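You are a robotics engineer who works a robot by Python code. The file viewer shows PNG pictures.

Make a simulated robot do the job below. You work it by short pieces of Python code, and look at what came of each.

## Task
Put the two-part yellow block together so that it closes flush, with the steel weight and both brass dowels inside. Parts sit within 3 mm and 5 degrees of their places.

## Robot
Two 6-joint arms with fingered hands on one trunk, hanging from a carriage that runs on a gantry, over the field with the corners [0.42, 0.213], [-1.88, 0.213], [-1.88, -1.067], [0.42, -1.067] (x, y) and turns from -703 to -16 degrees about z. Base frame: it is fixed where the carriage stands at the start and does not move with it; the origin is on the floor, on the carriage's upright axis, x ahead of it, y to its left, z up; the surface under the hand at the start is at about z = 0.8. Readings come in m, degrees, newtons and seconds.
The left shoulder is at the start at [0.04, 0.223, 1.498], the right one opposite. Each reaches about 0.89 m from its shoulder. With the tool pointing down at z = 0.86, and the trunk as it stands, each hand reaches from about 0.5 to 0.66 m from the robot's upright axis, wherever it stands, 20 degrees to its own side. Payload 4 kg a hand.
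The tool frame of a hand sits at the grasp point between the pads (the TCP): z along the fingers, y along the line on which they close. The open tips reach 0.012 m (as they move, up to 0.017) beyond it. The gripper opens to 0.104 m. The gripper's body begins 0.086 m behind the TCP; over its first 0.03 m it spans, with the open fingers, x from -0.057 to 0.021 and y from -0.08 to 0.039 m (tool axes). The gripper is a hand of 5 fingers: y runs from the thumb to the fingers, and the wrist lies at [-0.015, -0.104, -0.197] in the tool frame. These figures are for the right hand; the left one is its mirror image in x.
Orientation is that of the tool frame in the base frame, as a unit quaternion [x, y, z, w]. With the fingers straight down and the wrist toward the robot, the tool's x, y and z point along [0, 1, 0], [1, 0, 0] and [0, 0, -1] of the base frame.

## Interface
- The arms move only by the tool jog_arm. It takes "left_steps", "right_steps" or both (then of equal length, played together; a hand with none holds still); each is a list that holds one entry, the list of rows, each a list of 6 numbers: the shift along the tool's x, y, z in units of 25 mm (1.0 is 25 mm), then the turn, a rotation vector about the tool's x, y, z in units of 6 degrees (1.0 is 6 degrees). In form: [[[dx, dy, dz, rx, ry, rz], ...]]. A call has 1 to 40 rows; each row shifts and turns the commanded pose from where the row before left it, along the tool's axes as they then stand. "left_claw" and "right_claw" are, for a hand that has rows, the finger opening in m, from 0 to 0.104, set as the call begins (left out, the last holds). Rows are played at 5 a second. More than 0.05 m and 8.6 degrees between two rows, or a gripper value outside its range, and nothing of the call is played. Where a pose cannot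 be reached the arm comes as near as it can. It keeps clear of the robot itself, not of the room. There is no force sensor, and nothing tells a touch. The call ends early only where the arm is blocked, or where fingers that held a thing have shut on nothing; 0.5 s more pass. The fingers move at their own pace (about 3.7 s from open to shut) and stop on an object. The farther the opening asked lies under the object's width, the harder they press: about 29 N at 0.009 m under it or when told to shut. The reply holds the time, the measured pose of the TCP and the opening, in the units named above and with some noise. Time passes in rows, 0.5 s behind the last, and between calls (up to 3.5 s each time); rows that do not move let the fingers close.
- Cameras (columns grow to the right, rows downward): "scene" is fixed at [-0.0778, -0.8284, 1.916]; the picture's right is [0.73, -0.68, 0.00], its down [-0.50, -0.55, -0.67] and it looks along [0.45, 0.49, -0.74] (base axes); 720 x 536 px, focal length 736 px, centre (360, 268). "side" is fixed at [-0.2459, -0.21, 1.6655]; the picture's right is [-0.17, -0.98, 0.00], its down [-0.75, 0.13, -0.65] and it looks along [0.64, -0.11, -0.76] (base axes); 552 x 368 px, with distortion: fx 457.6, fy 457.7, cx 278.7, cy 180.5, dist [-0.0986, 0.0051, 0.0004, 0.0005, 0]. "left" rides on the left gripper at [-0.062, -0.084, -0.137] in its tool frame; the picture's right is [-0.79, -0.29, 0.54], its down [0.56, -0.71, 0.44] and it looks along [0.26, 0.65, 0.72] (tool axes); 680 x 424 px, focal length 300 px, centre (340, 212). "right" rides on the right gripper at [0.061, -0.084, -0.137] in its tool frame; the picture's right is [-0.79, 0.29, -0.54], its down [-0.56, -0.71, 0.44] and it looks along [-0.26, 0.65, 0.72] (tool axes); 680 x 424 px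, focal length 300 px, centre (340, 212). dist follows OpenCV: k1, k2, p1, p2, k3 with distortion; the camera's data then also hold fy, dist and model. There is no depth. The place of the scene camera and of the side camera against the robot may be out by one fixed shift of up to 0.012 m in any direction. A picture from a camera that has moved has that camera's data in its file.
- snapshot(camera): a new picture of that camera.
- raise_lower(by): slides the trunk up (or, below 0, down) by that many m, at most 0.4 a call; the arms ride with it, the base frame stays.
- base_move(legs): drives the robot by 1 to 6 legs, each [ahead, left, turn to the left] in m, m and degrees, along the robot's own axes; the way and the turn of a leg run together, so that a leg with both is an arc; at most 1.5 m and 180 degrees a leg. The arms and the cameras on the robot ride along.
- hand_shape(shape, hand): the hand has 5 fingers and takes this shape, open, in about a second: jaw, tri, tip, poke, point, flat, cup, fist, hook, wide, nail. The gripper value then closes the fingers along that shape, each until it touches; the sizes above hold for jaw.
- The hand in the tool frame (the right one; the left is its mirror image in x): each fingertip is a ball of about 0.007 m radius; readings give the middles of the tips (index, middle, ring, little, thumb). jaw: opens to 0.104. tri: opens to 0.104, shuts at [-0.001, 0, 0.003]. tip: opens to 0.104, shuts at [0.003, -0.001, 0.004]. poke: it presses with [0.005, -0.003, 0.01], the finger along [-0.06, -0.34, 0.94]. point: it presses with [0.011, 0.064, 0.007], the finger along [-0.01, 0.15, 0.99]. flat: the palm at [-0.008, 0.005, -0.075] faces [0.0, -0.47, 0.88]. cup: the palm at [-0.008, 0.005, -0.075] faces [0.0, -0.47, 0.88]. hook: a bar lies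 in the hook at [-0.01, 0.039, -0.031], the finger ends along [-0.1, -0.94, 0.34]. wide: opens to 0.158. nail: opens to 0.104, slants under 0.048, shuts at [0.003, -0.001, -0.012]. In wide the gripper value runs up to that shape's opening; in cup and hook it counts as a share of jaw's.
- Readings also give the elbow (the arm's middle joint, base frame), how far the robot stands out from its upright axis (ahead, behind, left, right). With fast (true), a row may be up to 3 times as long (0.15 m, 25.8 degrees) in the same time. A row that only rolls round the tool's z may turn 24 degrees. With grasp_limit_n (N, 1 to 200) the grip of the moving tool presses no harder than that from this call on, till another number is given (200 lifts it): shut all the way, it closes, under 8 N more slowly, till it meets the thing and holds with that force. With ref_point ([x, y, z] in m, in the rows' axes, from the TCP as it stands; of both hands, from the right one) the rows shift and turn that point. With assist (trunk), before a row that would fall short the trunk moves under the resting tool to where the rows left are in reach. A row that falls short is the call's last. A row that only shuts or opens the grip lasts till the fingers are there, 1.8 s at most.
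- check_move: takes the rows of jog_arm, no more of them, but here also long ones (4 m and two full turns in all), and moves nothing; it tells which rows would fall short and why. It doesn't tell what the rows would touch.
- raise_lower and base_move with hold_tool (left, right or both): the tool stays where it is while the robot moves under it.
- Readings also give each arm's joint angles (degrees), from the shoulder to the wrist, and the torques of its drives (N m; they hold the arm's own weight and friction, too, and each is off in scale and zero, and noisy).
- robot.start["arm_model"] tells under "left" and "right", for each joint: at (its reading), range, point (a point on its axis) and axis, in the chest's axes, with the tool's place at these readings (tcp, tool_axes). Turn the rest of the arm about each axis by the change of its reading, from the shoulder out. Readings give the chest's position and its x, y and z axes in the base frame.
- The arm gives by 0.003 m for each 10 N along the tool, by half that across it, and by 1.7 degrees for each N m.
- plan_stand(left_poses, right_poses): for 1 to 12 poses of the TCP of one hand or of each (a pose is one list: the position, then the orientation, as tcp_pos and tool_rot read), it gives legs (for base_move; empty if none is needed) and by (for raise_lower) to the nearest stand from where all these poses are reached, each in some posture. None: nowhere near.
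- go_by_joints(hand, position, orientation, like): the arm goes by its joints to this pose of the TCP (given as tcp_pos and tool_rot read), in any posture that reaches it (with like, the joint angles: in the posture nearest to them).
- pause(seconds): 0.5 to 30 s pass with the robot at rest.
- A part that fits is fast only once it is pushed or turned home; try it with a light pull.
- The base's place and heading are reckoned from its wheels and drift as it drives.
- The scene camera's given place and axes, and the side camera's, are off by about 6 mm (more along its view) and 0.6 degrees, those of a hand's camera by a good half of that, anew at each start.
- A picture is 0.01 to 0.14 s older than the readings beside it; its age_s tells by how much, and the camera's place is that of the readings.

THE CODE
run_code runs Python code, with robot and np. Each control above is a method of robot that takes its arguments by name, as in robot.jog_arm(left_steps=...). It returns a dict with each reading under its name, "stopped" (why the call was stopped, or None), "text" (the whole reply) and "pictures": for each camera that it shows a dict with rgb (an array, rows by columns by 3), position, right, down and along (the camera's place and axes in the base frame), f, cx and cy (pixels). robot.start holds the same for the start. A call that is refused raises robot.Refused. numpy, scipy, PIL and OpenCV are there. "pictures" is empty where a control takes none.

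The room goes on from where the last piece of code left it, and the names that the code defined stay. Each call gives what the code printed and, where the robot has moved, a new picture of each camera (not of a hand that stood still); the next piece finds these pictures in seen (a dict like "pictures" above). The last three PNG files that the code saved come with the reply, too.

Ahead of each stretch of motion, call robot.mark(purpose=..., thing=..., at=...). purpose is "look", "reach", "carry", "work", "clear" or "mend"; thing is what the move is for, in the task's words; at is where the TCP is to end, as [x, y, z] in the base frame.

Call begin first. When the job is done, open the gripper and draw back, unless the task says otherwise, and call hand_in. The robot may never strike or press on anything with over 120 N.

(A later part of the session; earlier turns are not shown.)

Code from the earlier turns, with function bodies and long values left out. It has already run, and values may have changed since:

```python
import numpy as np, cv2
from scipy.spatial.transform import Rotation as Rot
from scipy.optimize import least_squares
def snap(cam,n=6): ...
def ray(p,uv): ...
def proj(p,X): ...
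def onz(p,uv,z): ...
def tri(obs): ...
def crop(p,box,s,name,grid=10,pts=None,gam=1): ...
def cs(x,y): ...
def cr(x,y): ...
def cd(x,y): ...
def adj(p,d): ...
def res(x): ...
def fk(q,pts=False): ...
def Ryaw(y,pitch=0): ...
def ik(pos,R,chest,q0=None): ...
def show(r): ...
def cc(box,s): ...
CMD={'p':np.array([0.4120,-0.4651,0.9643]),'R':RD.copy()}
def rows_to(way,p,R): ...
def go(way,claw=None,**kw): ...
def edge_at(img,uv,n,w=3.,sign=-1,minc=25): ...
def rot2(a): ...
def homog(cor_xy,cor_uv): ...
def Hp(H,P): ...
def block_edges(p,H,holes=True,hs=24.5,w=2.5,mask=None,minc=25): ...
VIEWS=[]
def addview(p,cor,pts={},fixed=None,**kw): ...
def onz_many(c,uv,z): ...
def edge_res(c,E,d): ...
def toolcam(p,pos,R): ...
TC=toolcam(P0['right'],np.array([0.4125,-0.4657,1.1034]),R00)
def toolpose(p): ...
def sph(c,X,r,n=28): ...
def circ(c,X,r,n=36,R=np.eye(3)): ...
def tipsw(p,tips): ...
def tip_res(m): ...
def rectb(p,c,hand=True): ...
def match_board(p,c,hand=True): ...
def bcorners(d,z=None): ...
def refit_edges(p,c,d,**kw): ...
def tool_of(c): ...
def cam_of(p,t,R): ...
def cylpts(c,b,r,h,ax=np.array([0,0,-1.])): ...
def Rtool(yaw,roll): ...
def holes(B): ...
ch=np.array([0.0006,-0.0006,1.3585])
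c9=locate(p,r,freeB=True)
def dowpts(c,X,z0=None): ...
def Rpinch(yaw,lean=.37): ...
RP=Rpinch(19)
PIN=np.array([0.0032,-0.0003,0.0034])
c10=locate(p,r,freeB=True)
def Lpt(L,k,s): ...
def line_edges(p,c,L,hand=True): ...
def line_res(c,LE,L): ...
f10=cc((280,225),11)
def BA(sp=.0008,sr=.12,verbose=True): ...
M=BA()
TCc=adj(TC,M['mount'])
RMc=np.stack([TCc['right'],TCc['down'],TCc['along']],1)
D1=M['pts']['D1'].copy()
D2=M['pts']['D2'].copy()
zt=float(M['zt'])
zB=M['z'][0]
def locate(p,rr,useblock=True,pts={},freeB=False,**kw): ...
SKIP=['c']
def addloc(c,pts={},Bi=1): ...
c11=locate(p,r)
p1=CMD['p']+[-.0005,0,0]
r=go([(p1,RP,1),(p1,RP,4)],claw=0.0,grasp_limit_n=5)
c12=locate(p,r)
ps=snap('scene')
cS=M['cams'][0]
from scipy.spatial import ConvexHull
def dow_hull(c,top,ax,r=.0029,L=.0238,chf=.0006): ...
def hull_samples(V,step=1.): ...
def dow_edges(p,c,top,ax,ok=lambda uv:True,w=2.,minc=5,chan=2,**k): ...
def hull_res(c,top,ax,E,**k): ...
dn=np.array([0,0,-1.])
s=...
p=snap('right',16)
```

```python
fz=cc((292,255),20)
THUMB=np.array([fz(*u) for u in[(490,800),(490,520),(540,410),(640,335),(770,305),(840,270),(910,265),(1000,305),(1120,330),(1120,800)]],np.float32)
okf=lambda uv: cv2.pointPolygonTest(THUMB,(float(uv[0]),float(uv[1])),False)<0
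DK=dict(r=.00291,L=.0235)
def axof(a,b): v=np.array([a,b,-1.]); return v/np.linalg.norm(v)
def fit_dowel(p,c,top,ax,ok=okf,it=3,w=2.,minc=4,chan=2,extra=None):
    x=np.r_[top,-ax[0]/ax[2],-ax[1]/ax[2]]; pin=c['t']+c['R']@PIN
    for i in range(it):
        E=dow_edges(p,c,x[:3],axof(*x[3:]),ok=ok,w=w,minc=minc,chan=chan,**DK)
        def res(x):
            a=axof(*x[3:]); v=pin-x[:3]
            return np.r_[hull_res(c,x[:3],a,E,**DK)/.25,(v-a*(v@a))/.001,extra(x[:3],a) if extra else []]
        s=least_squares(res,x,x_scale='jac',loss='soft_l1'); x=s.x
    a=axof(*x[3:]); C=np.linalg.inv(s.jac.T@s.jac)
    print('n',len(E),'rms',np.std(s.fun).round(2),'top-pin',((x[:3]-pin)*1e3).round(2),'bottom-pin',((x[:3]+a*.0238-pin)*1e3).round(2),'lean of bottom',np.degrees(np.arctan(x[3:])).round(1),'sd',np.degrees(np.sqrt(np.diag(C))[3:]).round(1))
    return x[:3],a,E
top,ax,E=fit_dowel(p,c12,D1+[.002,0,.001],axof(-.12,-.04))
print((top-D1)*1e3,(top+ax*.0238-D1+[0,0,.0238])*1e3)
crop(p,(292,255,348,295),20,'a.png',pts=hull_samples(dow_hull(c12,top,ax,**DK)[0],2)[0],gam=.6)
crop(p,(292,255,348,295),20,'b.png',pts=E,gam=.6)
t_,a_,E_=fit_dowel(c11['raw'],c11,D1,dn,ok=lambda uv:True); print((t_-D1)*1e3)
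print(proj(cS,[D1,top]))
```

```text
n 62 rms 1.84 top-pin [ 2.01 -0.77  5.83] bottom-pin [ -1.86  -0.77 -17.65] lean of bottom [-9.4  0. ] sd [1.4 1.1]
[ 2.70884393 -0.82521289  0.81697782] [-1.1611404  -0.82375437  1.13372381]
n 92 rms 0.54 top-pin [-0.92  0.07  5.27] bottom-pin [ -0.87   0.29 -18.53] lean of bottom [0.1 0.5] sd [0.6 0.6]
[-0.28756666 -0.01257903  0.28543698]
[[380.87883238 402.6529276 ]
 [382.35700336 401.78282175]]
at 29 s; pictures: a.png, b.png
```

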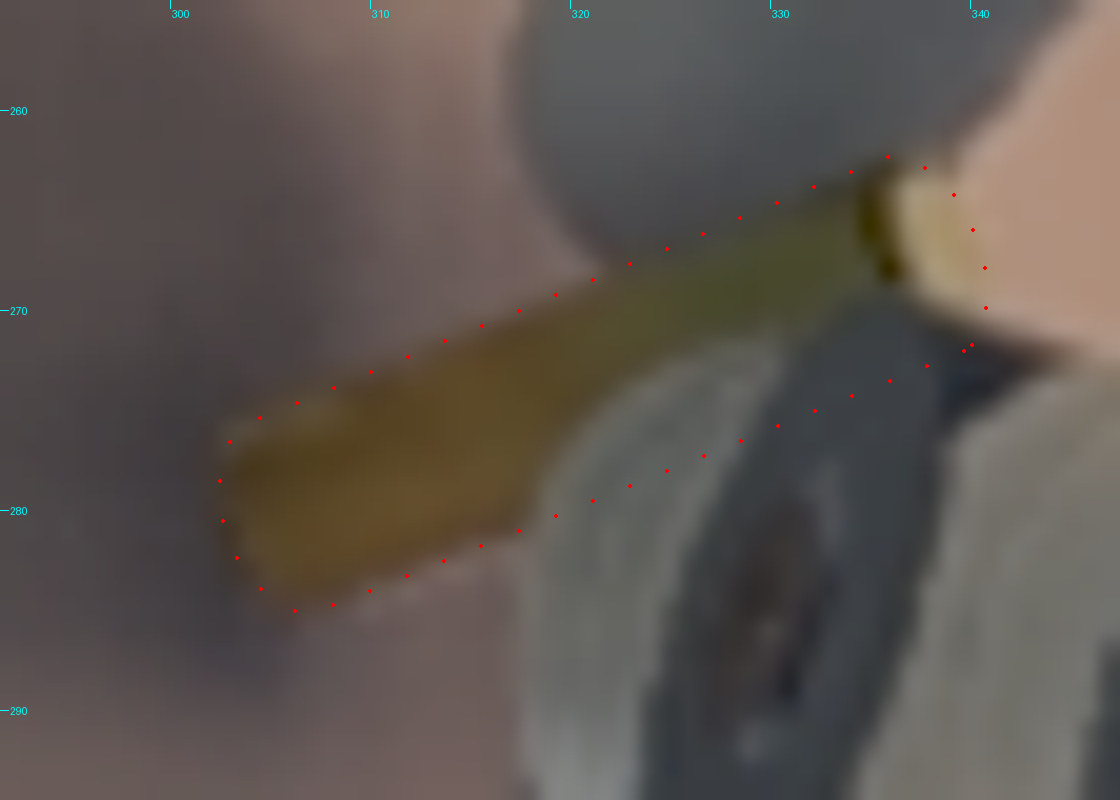

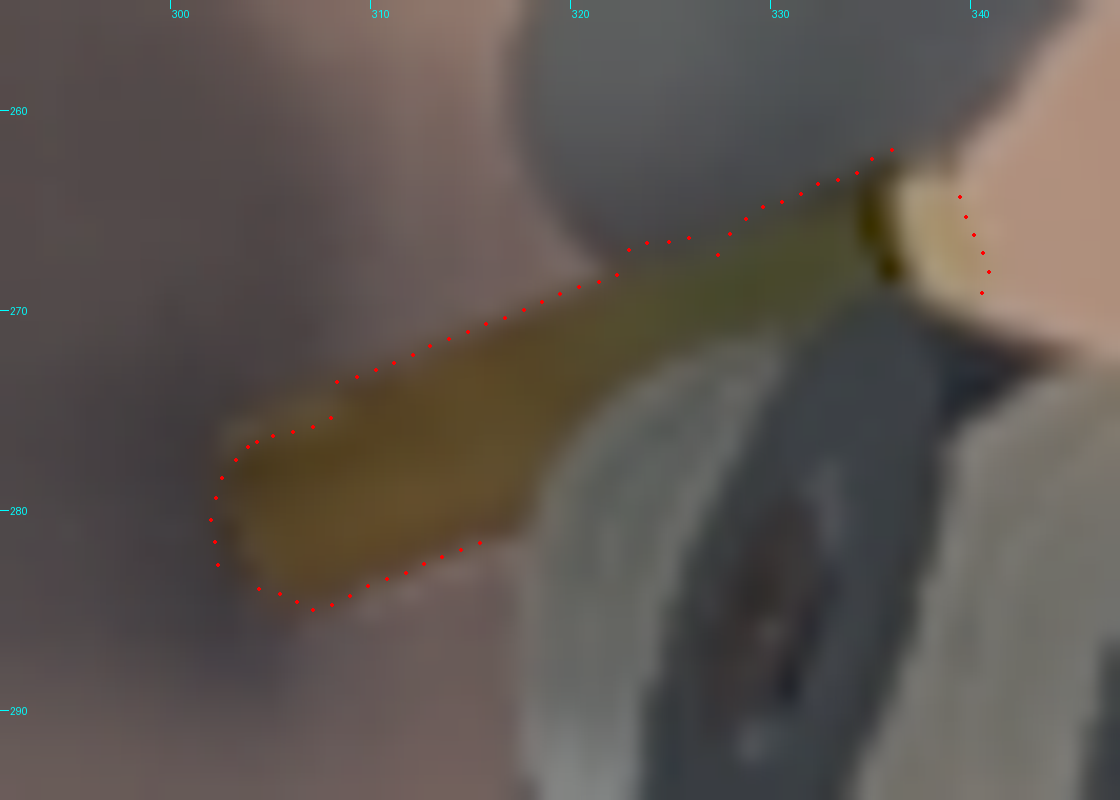

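```python
top_t=c12['R'].T@(top-c12['t']); ax_t=c12['R'].T@ax; bot_t=top_t+ax_t*.0238; print(top_t,ax_t,bot_t)
def Rdow(yaw,d):
    u=np.array([6.3,18,.8]);u=u-d*(u@d);u/=np.linalg.norm(u)
    U=np.array([np.cos(np.radians(yaw)),np.sin(np.radians(yaw)),0]);D=np.array([0,0,-1.])
    return np.stack([U,D,np.cross(U,D)],1)@np.stack([u,d,np.cross(u,d)],1).T
H1,H2=holes(M['B']); print(H1,H2)
RL=Rdow(-22,ax_t); tg=H2+[0,0,.02]-RL@bot_t
print('cam',tg+RL@TC['position'],'wrist',tg+RL@[-.015,-.104,-.197],'corner',tg+RL@[.024,-.08,-.086])
q,e=ik(tg,RL,ch,[0,15,0,100,10,-60,3]); print(q.round(0),e,(fk(q,True)[2][3]+ch).round(3))
p0=CMD['p'].copy()
way=[(p0+[0,0,.008],RP,2),(p0+[0,0,.032],RP,3),(tg+[0,0,.004],RL,9),(tg,RL,2)]
print(robot.check_move(right_steps=[rows_to(way,p0,CMD['R'])[0]])['text'])
for a,b in(((307,294),(186,181)),((340,291),(223,174)),((337,317),(208,193))): pass
cA,cB=M['cams'][6],M['cams'][1]
print('case corners',tri([(cA,np.array([118,114.])),(cB,np.array([223,174.]))]),tri([(cA,np.array([120,192.])),(cB,np.array([227.5,190.]))]),tri([(cA,np.array([79,121.])),(cB,np.array([219.5,177.5]))]))
```

```text
[ 0.00039442  0.00263688 -0.00130738] [ 0.35814902 -0.32632109  0.87478216] [ 0.00891837 -0.00512956  0.01951243]
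[ 0.45890424 -0.31562664  0.82387321] [ 0.46536971 -0.35461084  0.82387321]
cam [ 0.44400865 -0.19805379  0.93617934] wrist [ 0.37742291 -0.20617696  1.00957725] corner [ 0.42106893 -0.24924854  0.90634032]
[ -1.  -7.   0.  85. -66. -61.  55.] 2.626142950637307e-13 [ 0.067 -0.181  1.017]
every row is in reach
right fingertips at the last pose, as now bent (base frame): [[0.473, -0.356, 0.862], [0.455, -0.331, 0.916], [0.442, -0.336, 0.928], [0.429, -0.343, 0.936], [0.458, -0.351, 0.861]]
case corners (array([ 0.46608537, -0.20784671,  0.85658867]), [array([-0.6,  2.1]), array([-0.2, -0.3])]) (array([ 0.46186812, -0.21315051,  0.80011954]), [array([-0.1, -0.3]), array([0. , 0.1])]) (array([ 0.45618282, -0.1994939 ,  0.85445743]), [array([ 0.3, -2.5]), array([0.2, 0.4])])
at 29 s; pictures: scene, side
```

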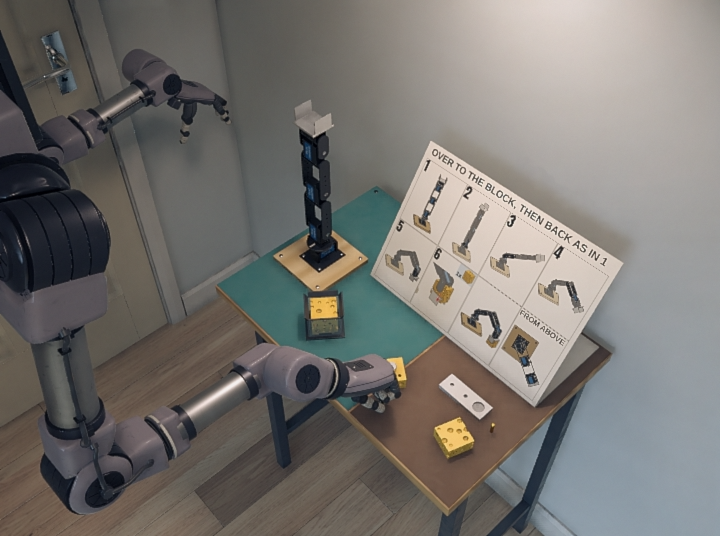

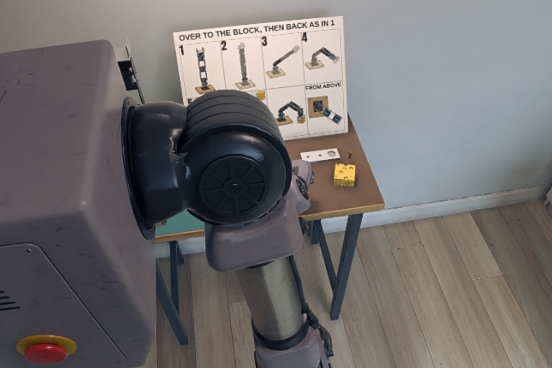

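```python
robot.mark(purpose='carry',thing='first brass dowel',at=list(map(float,tg-[0,0,.026])))
r=go(way+[(tg,RL,1)])
p=snap('right',12); c13=locate(p,r); ps=snap('scene',12)
def held(c): return c['t']+c['R']@top_t,c['R']@ax_t
crop(p,(292,255,348,295),20,'a.png',pts=hull_samples(dow_hull(c13,*held(c13),**DK)[0],2)[0],gam=.6)
crop(ps,(380,350,420,390),22,'b.png',gam=.7)
crop(ps,(380,350,420,390),22,'c.png',pts=np.vstack([hull_samples(dow_hull(cS,*held(c13),**DK)[0],1)[0]]+[sph(cS,c13['t']+c13['R']@np.array(r['right_fingertips'][i]),.007,12) for i in(0,4)]),gam=.7)
```

```text
t 32.3 stopped None pos [0.4637, -0.3544, 0.8649] rot [0.887, 0.386, -0.104, 0.231] open 0.0002 chest [0.0006, -0.0007, 1.3585]
 tips [[0.0054, 0.0072, 0.0041], [-0.01, -0.0028, -0.0563], [-0.0274, -0.0049, -0.0641], [-0.0433, -0.0085, -0.0692], [-0.0002, -0.0078, 0.0038]]
 q [-0.4, -7.2, 0.0, 84.6, -66.2, -61.6, 54.9] tau [7.84, -0.54, 0.6, 6.11, -1.94, 0.36, 0.02]
 cmd [ 0.4632 -0.3539  0.8658] err mm [ 0.5 -0.5 -0.9] deg [-0.37  0.05 -0.16]
located [ 0.4637 -0.3525  0.8654] vs readings [1.1 1.2 0.3] rot [-0.42  0.26 -0.2 ] -cmd [ 0.5  1.4 -0.4] n 61 17 12 rms 1.21 dB [-0.  0.  0.]
at 32 s; pictures: scene, right, side, a.png, b.png, c.png
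```

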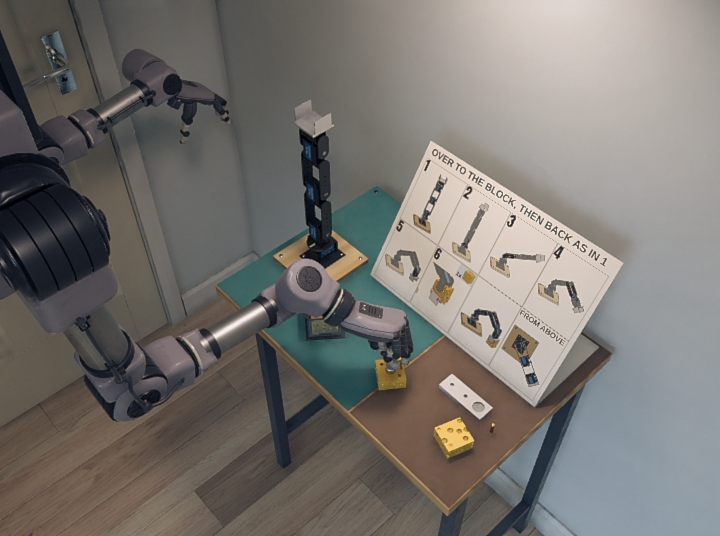

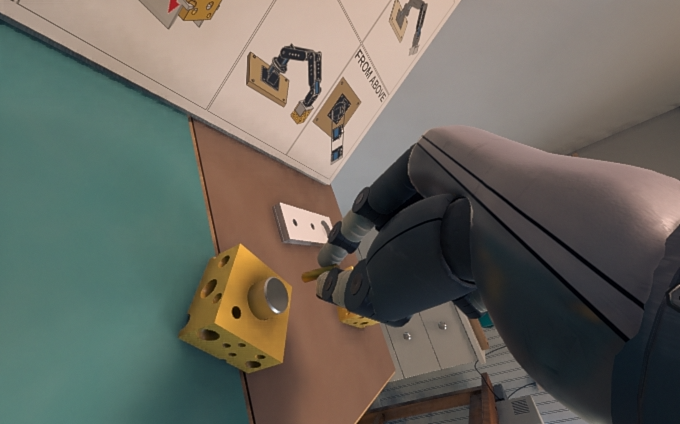

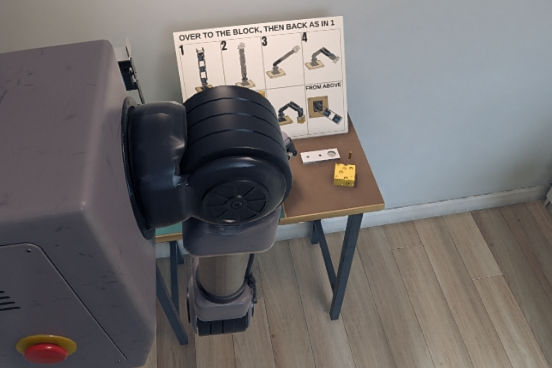

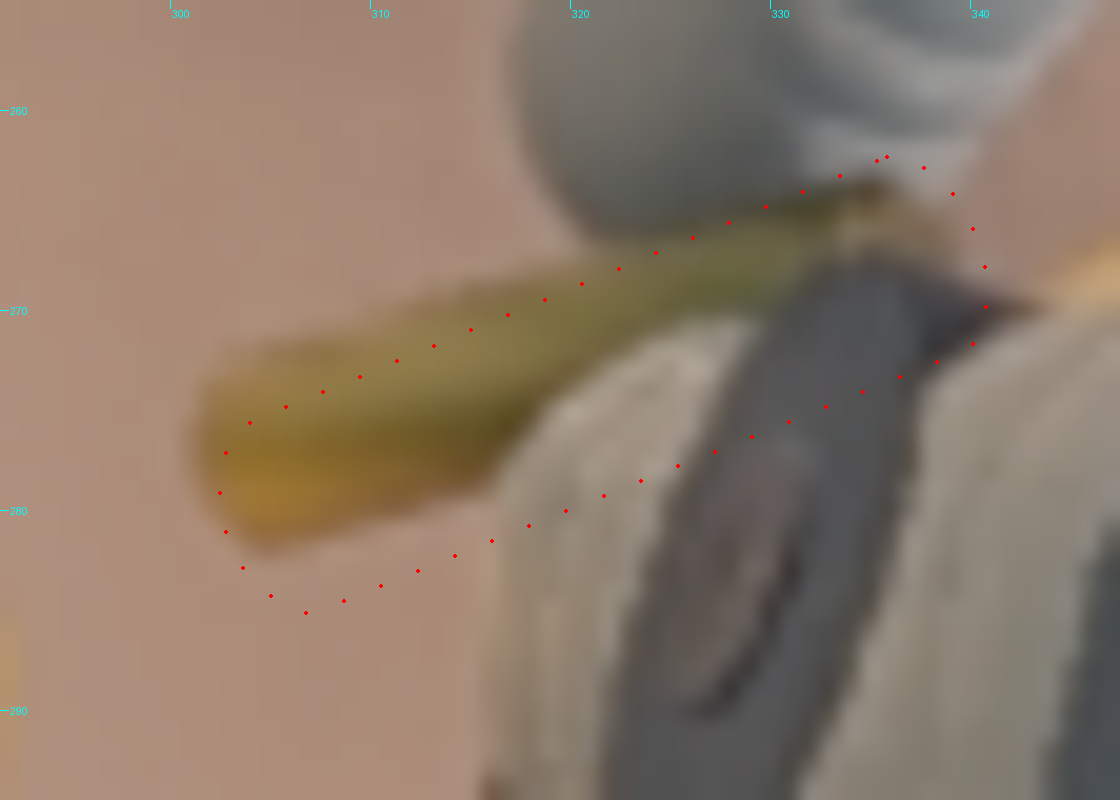

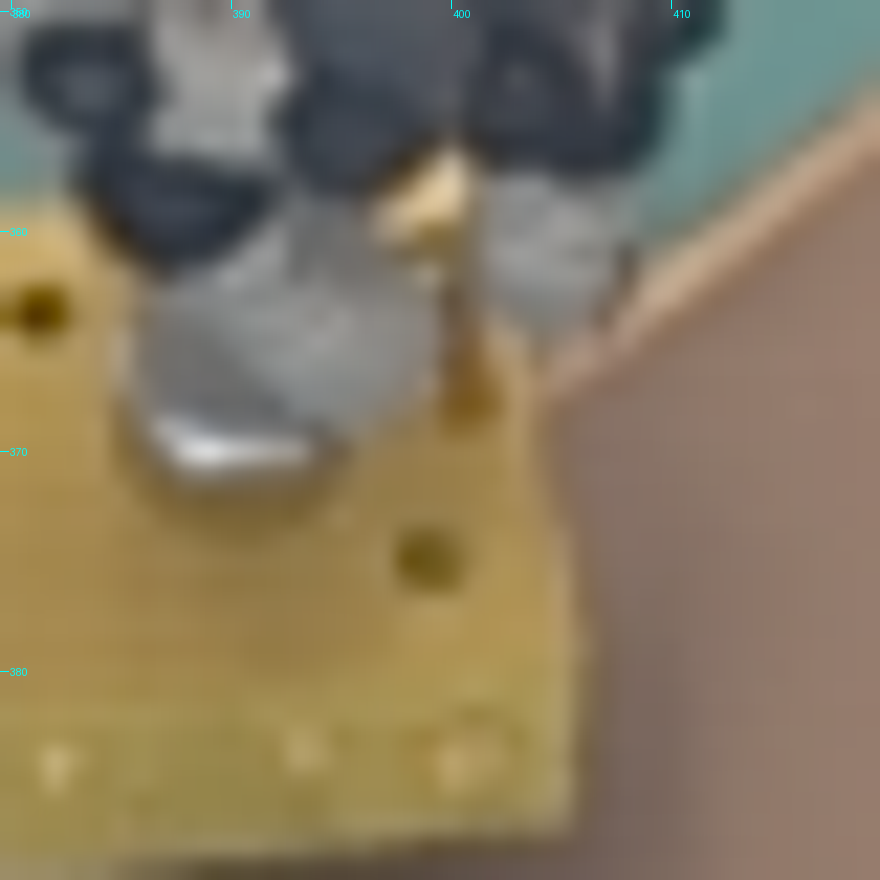

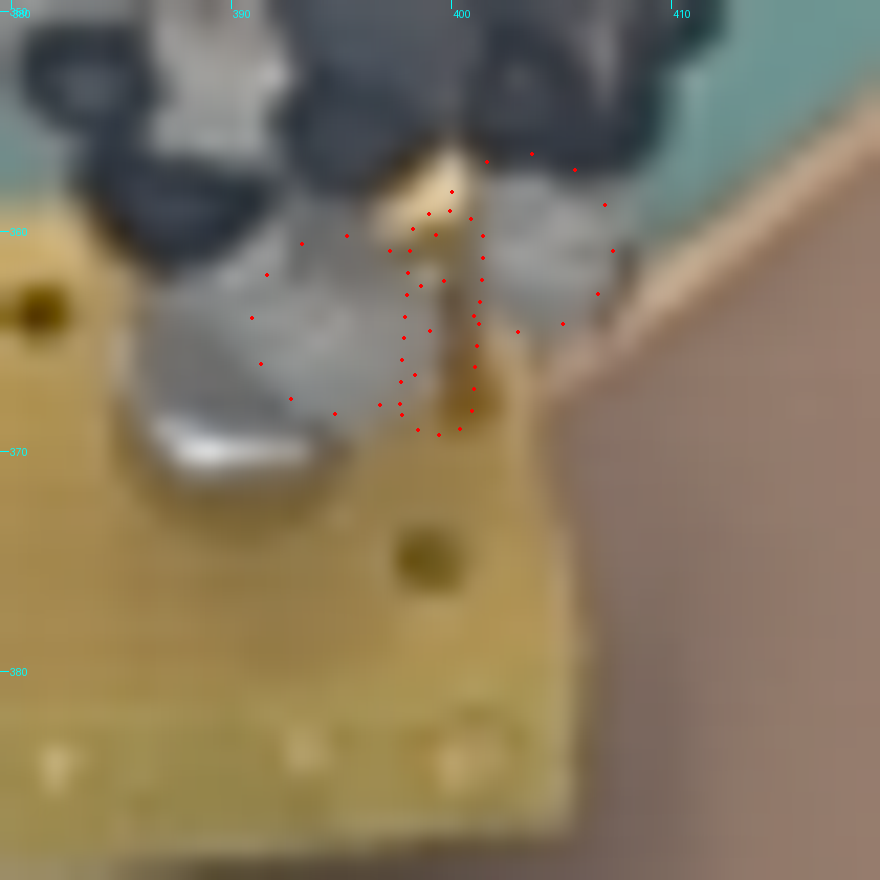

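```python
def locate(p,rr,useblock=True,pts={},freeB=False,**kw):
    t0=(toolpose(p)[0]+np.array(rr['right_tcp_pos']))/2; R0=Rot.from_matrix([toolpose(p)[1],Rot.from_quat(rr['right_tool_rot']).as_matrix()]).mean().as_matrix()
    def mk(x): return cam_of(p,t0+x[:3],Rot.from_rotvec(x[3:6]).as_matrix()@R0)
    x=np.zeros(9)
    for it in range(2):
        c=mk(x)
        E=[e for e in refit_edges(p,c,dict(M,B=M['B']+x[6:]),**kw) if e[0] not in SKIP] if useblock else []; bd=match_board(p,c); LE=line_edges(p,c,M['L'])
        def res(x):
            c=mk(x); o=[x[:3]/.0007,np.degrees(x[3:6])/.12,x[6:8]/(.005 if freeB else 1e-6),x[8:]/(5 if freeB else 1e-3)]
            if E: o.append(edge_res(c,E,dict(M,B=M['B']+x[6:]))/.3)
            if len(bd[0]): o.append(((proj(c,M['BP'][bd[0]])-bd[1])/.2).ravel())
            if len(LE): o.append(line_res(c,LE,M['L'])/.4)
            for k,uv in pts.items(): o.append((proj(c,M['pts'][k])[0]-uv)/.35)
            return np.concatenate(o)
        s=least_squares(res,x,x_scale='jac'); s=least_squares(res,s.x,x_scale='jac',loss='cauchy'); x=s.x
    c=mk(x); t,R=tool_of(c)
    c['E']=E;c['bd']=bd;c['LE']=LE;c['t']=t;c['R']=R;c['B']=M['B']+s.x[6:];c['rd']=rr;c['raw']=p
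    print('located',t.round(4),'vs readings',(s.x[:3]*1e3).round(1),'rot',np.degrees(s.x[3:6]).round(2),'-cmd',((t-rr['cmd'][0])*1e3).round(1),'n',len(E),len(bd[0]),len(LE),'rms',np.sqrt(np.mean(s.fun**2)).round(2),'dB',(s.x[6:]*[1e3,1e3,1]).round(2))
    return c
p=snap('right',12); ps=snap('scene',12); c13=locate(p,r,minc=12)
crop(p,(170,190,350,380),6,'a.png',pts=np.vstack([[e[1] for e in c13['E']],c13['LE'][:,1:],proj(c13,[M['pts'][k] for k in('Ph1','Ph2','P1','P2')])]))
print('scene holes pred',proj(cS,[H1,H2]),'seen',cc((380,350),22)(40,313),cc((380,350),22)(429,560))
THUMB=np.array([fz(*u) for u in[(455,800),(455,490),(510,395),(620,315),(750,290),(810,230),(900,220),(1000,270),(1120,290),(1120,800)]],np.float32)
sb=cc((380,350),22)(467,398)
top,ax,E=fit_dowel(p,c13,held(c13)[0]+[-.0005,0,-.0005],axof(.1,-.04),minc=8)
print('scene pred bottom',proj(cS,top+ax*.0235),sb)
crop(p,(292,255,348,295),20,'b.png',pts=hull_samples(dow_hull(c13,top,ax,**DK)[0],2)[0],gam=.6)
crop(ps,(380,350,420,390),22,'c.png',pts=hull_samples(dow_hull(cS,top,ax,**DK)[0],1)[0],gam=.7)
```

```text
located [ 0.4637 -0.3524  0.8654] vs readings [1.1 1.3 0.3] rot [-0.08  0.16 -0.07] -cmd [ 0.5  1.5 -0.4] n 95 17 13 rms 0.83 dB [-0.  0.  0.]
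scene holes pred [[381.30472644 363.71111267]
 [399.17157987 375.06934164]] seen [381.31818182 363.72727273] [399.         374.95454545]
n 52 rms 0.74 top-pin [-0.04 -0.29  5.41] bottom-pin [  2.35  -1.95 -18.21] lean of bottom [ 5.8 -4. ] sd [0.3 1.1]
scene pred bottom [[400.33583911 367.71749618]] [400.72727273 367.59090909]
at 32 s; pictures: a.png, b.png, c.png
```

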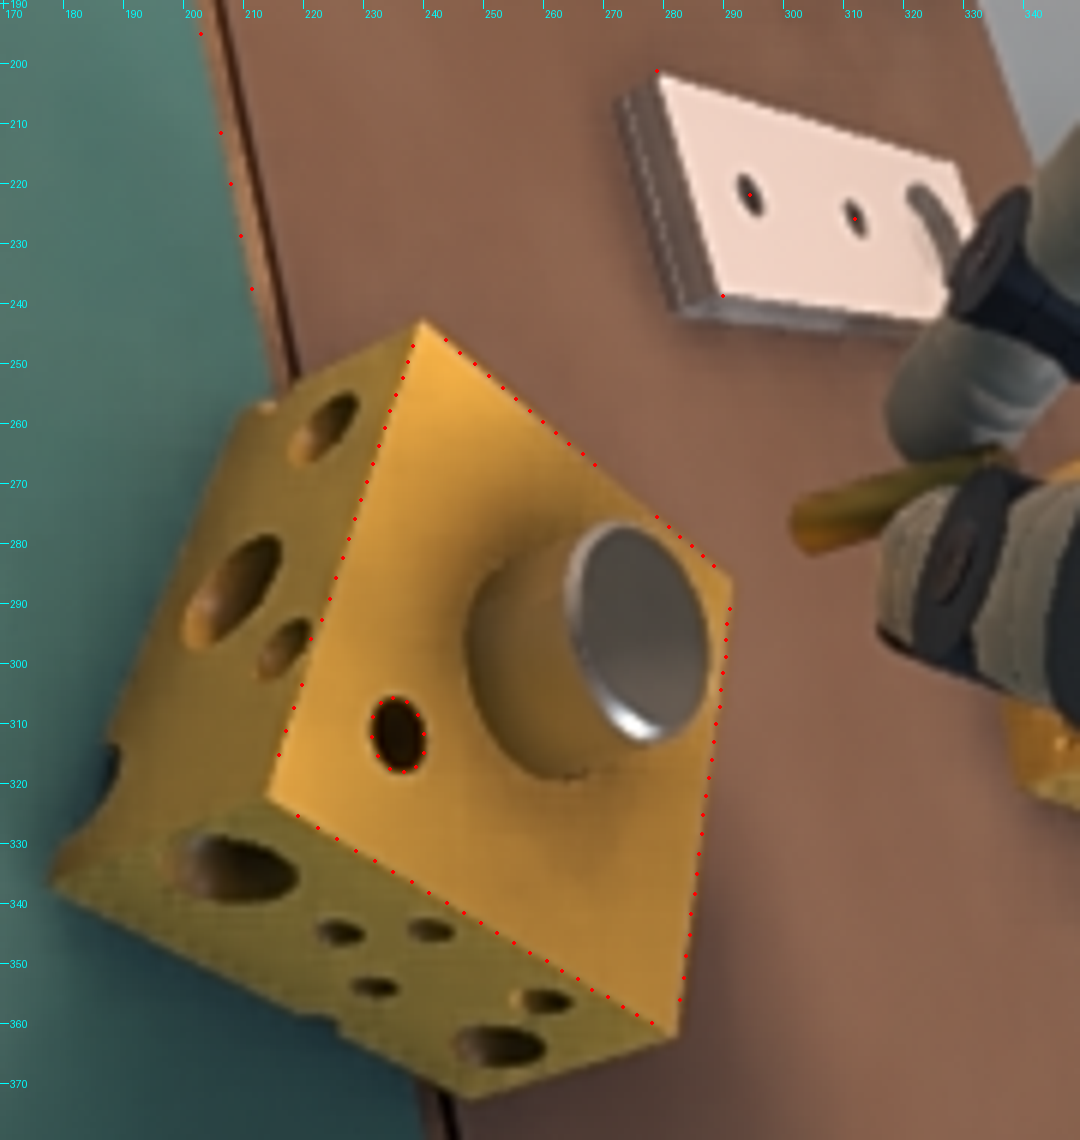

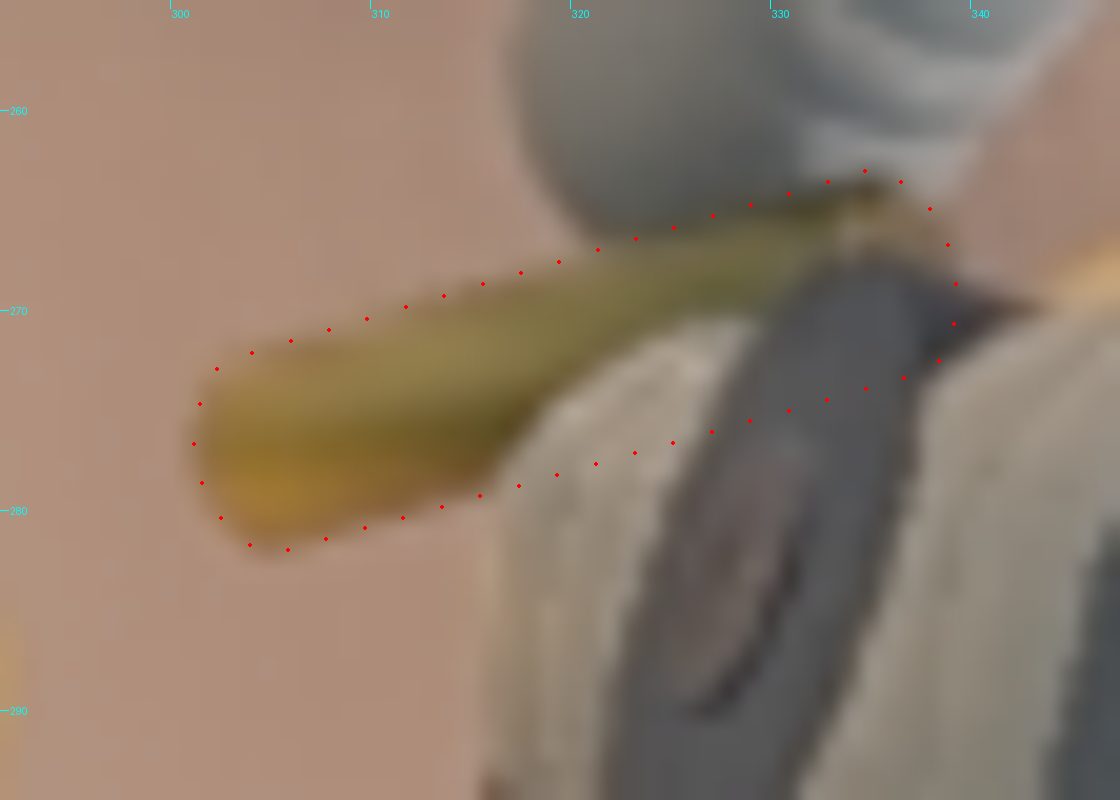

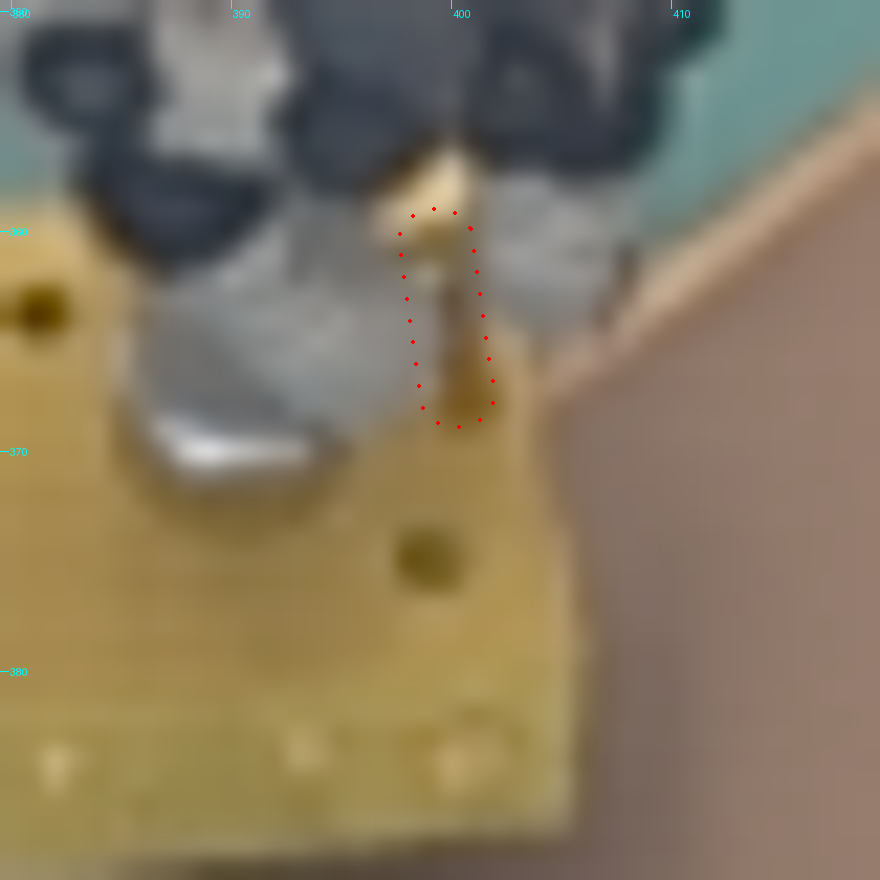

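```python
g13=cc((170,190),6)
addloc(c11,dict(D1=f10(616,503))); addloc(c13,dict(Ph1=g13(750,195),Ph2=g13(855,219),P2=g13(657,71),P1=g13(723,296))); VIEWS[-1]['rd']={k:v for k,v in r.items() if k!='cmd'}
def rebuild():
    global M,TCc,RMc,D1,D2,zt,zB,cS,H1,H2
    M=BA(); TCc=adj(TC,M['mount']); RMc=np.stack([TCc['right'],TCc['down'],TCc['along']],1)
    D1=M['pts']['D1'].copy(); D2=M['pts']['D2'].copy(); zt=float(M['zt']); zB=M['z'][0]; cS=M['cams'][0]; H1,H2=holes(M['B'])
rebuild()
c13=locate(p,r,minc=12)
dS=np.mean(np.array([cc((380,350),22)(40,313),cc((380,350),22)(429,560)])-proj(cS,[H1,H2]),0); print(dS)
top,ax,E=fit_dowel(p,c13,top,ax,minc=8)
print('scene pred bottom',proj(cS,top+ax*.0232)+dS,sb)
top,ax,E=fit_dowel(p,c13,top,ax,minc=8,extra=lambda t,a:(proj(cS,t+a*.0232)[0]+dS-sb+[.1,0])/.15)
print('scene pred bottom',proj(cS,top+ax*.0232)+dS,sb)
def sethold(c):
    global top_t,ax_t,bot_t
    top_t=c['R'].T@(top-c['t']); ax_t=c['R'].T@ax; bot_t=top_t+ax_t*.0238; print('in tool',top_t.round(4),ax_t.round(3),bot_t.round(4))
sethold(c13)
```

```text
cost 220.21850034790646 2393 mount [ 0.97  1.15 -0.48 -0.14 -0.19 -0.29] sd [0.27 0.32 0.69 0.08 0.06 0.07]
Bs [[ 0.4645 -0.3363 48.272 ]
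 [ 0.4613 -0.3351 54.4238]]; hs 24.2346; rc 10.2259; rh 3.0474; h1 [13.9427 13.9906]; h2 [-13.9426 -13.9722]; bias 0.2475; z [0.8243 0.8092 0.8236 0.8236]; zt 0.8; L [-0.3349 -0.0008  0.3585  0.0016  0.799 ]; dr [ 0.0004 -0.0004  0.0007]; dp [ 0.0003  0.0004 -0.0007]; D1 [ 0.402  -0.3733  0.8236]; D2 [ 0.5111 -0.5307  0.8236]; T1 [ 0.4344 -0.4685  0.8243]; T2 [ 0.4809 -0.4835  0.8243]; T3 [ 0.4651 -0.5304  0.8243]; T4 [ 0.4187 -0.515   0.8243]; W [ 0.3926 -0.4325  0.8236]; 
2 [-0.07 -0.05 -0.12 -0.03  0.05 -0.06] tcp [ 0.4124 -0.4653  1.1036] board 0.06 lines 0.13 -cmd 
3 [ 0.61  0.27  0.36  0.11  0.05 -0.02] tcp [ 0.4121 -0.4649  0.9642] board 0.05 lines 0.06 -cmd 
4 [ 0.7   0.41 -0.19  0.16 -0.03  0.01] tcp [ 0.3957 -0.4271  0.8642] board 0.06 lines 0.07 -cmd (array([ 0.7,  0.9, -0.8]), array([0.06, 0.  , 0.03]))
5 [ 1.34 -0.33  0.58  0.16 -0.    0.1 ] tcp [ 0.3924 -0.4322  0.818 ] board 0.03 lines 0.12 -cmd (array([-0.4,  0.3, -1.8]), array([ 0.07, -0.05,  0.03]))
6 [ 0.22  0.12 -0.42  0.11  0.15  0.02] tcp [ 0.4645 -0.3351  0.8489] board 0.07 lines 0.1 -cmd (array([ 0.3,  0.7, -1.5]), array([-0.03, -0.08,  0.06]))
7 [-0.37 -0.15  1.27  0.06  0.01  0.07] tcp [ 0.4628 -0.3367  0.8446] board 0.14 lines 0.09 -cmd (array([ 0.5,  0. , -1.3]), array([-0.  , -0.06,  0.05]))
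8 [ 1.07  0.71 -0.32  0.03  0.03  0.05] tcp [ 0.4053 -0.3741  0.8494] board 0.11 lines 0.15 -cmd (array([ 0.6, -0.3, -0.5]), array([ 0.04, -0.07,  0.23]))
9 [-0.21  0.77  0.55  0.05 -0.05  0.02] tcp [ 0.4022 -0.3746  0.8264] board 0.06 lines 0.04 -cmd (array([0. , 0.8, 0.1]), array([0.02, 0.04, 0.01]))
10 [-0.48 -0.51 -0.3   0.09  0.   -0.03] tcp [ 0.4028 -0.3754  0.8227] board 0.11 lines 0.05 -cmd (array([0.6, 0.6, 0.1]), array([0.02, 0.06, 0.  ]))
11 [-0.65 -1.57  0.39 -0.02  0.08 -0.04] tcp [ 0.4631 -0.353   0.8655] board 0.07 lines 0.45 -cmd 
located [ 0.4631 -0.353   0.8655] vs readings [0.5 0.7 0.4] rot [-0.06  0.09  0.02] -cmd [-0.1  0.9 -0.3] n 96 17 14 rms 0.73 dB [-0.  0.  0.]
[ 0.01012747 -0.05662066]
n 51 rms 0.77 top-pin [-0.16 -0.18  5.48] bottom-pin [  2.2   -1.76 -18.15] lean of bottom [ 5.7 -3.8] sd [0.3 1.1]
scene pred bottom [[400.4307356  367.80356926]] [400.72727273 367.59090909]
n 51 rms 0.8 top-pin [-0.18 -0.09  5.52] bottom-pin [  2.2   -1.69 -18.1 ] lean of bottom [ 5.8 -3.9] sd [0.2 0.8]
scene pred bottom [[400.40431325 367.76591919]] [400.72727273 367.59090909]
in tool [ 0.001   0.0014 -0.0014] [ 0.387 -0.212  0.897] [ 0.0102 -0.0036  0.02  ]
at 32 s; pictures: none, as the robot has not moved
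```

```python
RI=Rdow(16,ax_t); off=np.array([.0003,.0006,-.0004])
tg=H2+[0,0,.0025]-RI@bot_t-off
r=go([(tg+[0,0,.007],RI,6),(tg,RI,3),(tg,RI,2)])
def look_dowel(r,H,chan=2,minc=6,freeB=False,fit=True):
    global p,ps,cN,top,ax,E
    p=snap('right',10); ps=snap('scene',8); cN=locate(p,r,minc=12,freeB=freeB)
    t0,a0=held(cN); print('expected bottom - hole',((t0+a0*.0238-H)*1e3).round(2),'lean',np.degrees(a0[:2]).round(1))
    crop(p,(287,252,347,297),18,'a.png',pts=np.vstack([hull_samples(dow_hull(cN,t0,a0,**DK)[0],2)[0],circ(cN,H,.0031,24)]),gam=.6)
    crop(p,(287,252,347,297),18,'b.png',gam=.6)
    u=proj(cS,H)[0].astype(int); crop(ps,(u[0]-20,u[1]-24,u[0]+20,u[1]+12),20,'c.png',pts=hull_samples(dow_hull(cS,t0,a0,**DK)[0],1.5)[0],gam=.7)
look_dowel(r,H2)
```

```text
t 34.6 stopped None pos [0.4633, -0.3573, 0.8499] rot [0.708, 0.668, -0.07, 0.216] open 0.0002 chest [0.0006, -0.0007, 1.3585]
 tips [[0.0054, 0.0072, 0.0041], [-0.01, -0.0028, -0.0563], [-0.0274, -0.0049, -0.0641], [-0.0433, -0.0085, -0.0692], [-0.0002, -0.0078, 0.0038]]
 q [-9.5, 2.2, 0.0, 98.7, -27.7, -41.8, 9.3] tau [6.09, 2.26, 0.51, 6.48, -1.64, 0.81, -0.04]
 cmd [ 0.463  -0.3566  0.8499] err mm [ 0.3 -0.7  0. ] deg [-0.06 -0.   -0.14]
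located [ 0.4631 -0.3564  0.8499] vs readings [ 0.4  0.4 -0.3] rot [-0.05 -0.   -0.01] -cmd [0.1 0.2 0.1] n 79 11 16 rms 0.58 dB [-0.  0.  0.]
expected bottom - hole [-0.19 -0.44  2.97] lean [ 0.  -0.2]
at 35 s; pictures: scene, right, side, a.png, b.png, c.png
```

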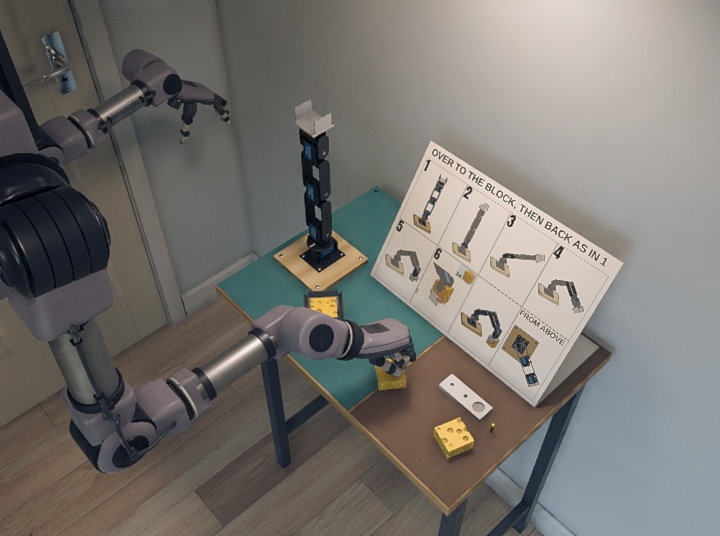

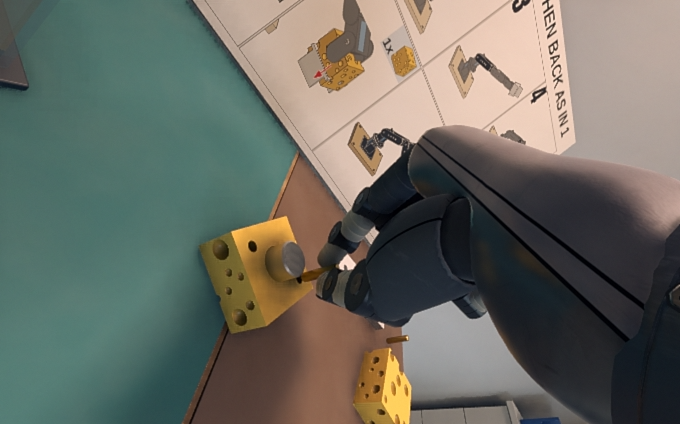

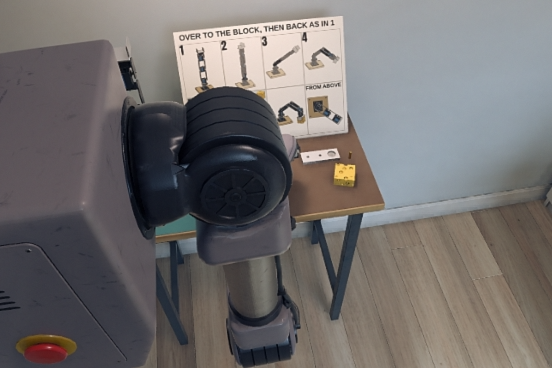

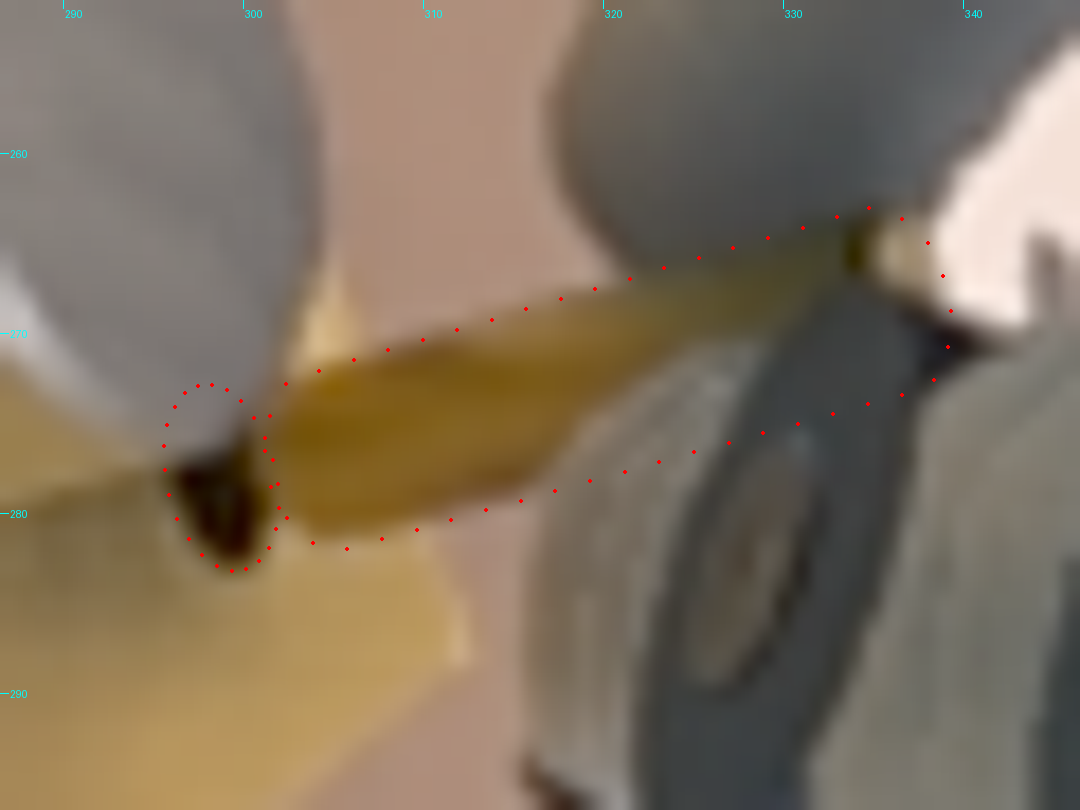

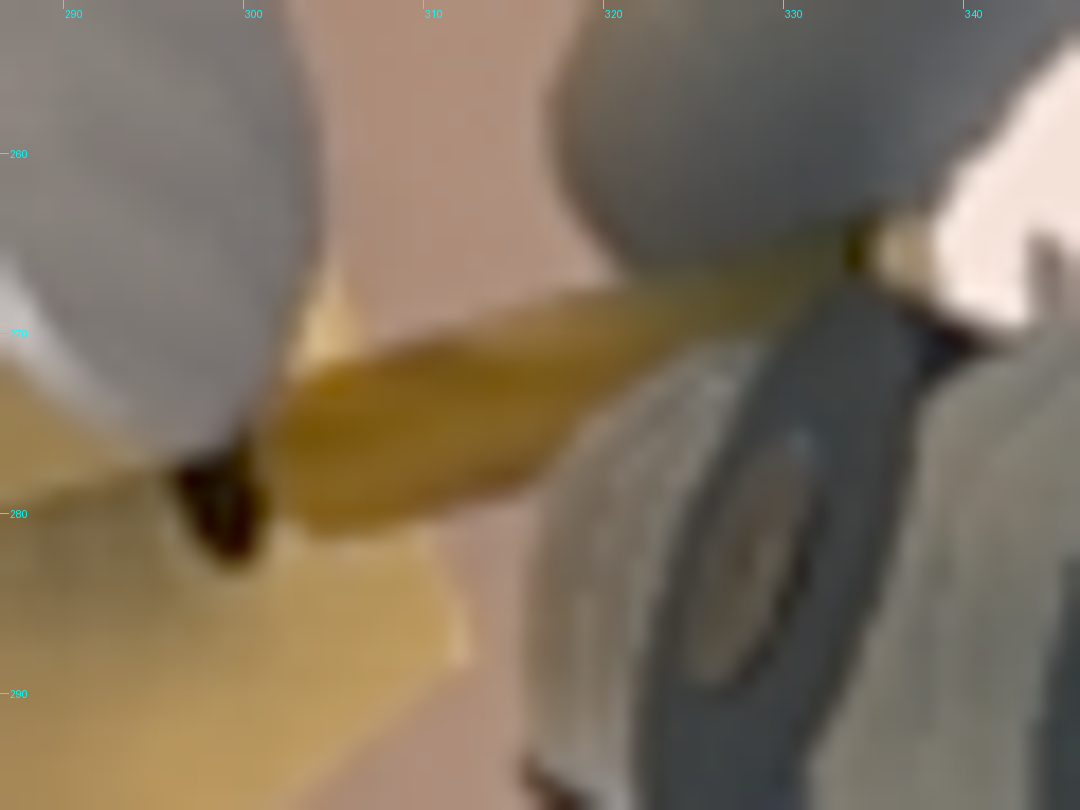

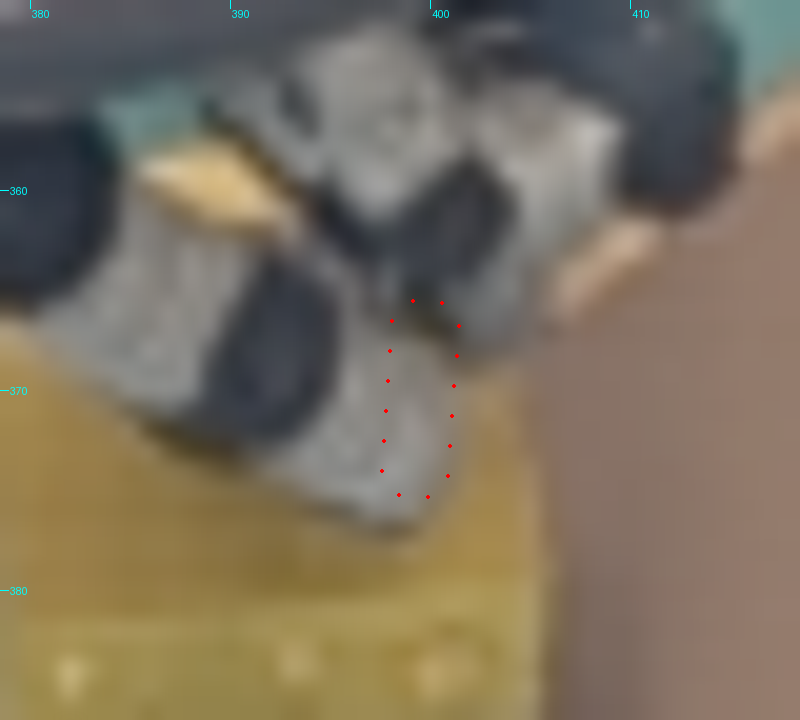

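```python
p1=CMD['p']+[.0001,.0003,0]
r=go([(p1-[0,0,.001],RI,1),(p1-[0,0,.0055],RI,5),(p1-[0,0,.0055],RI,1)])
look_dowel(r,H2,freeB=True)
```

```text
t 36.2 stopped None pos [0.4625, -0.3576, 0.8442] rot [0.708, 0.668, -0.071, 0.217] open 0.0002 chest [0.0006, -0.0007, 1.3585]
 tips [[0.0054, 0.0072, 0.0041], [-0.01, -0.0028, -0.0563], [-0.0274, -0.0049, -0.0641], [-0.0433, -0.0085, -0.0692], [-0.0002, -0.0078, 0.0038]]
 q [-9.3, 2.3, 0.0, 97.3, -28.3, -40.7, 10.1] tau [6.2, 2.3, 0.5, 6.5, -1.58, 0.82, 0.01]
 cmd [ 0.4631 -0.3563  0.8444] err mm [-0.6 -1.3 -0.2] deg [-0.22  0.   -0.15]
located [ 0.4632 -0.3567  0.8439] vs readings [ 0.5  0.8 -0.1] rot [ 0.   -0.04  0.01] -cmd [ 0.1 -0.4 -0.5] n 69 11 17 rms 0.49 dB [-0.26  0.13  0.05]
expected bottom - hole [-0.07 -0.83 -3.08] lean [ 0.  -0.2]
at 36 s; pictures: scene, right, side, a.png, b.png, c.png
```

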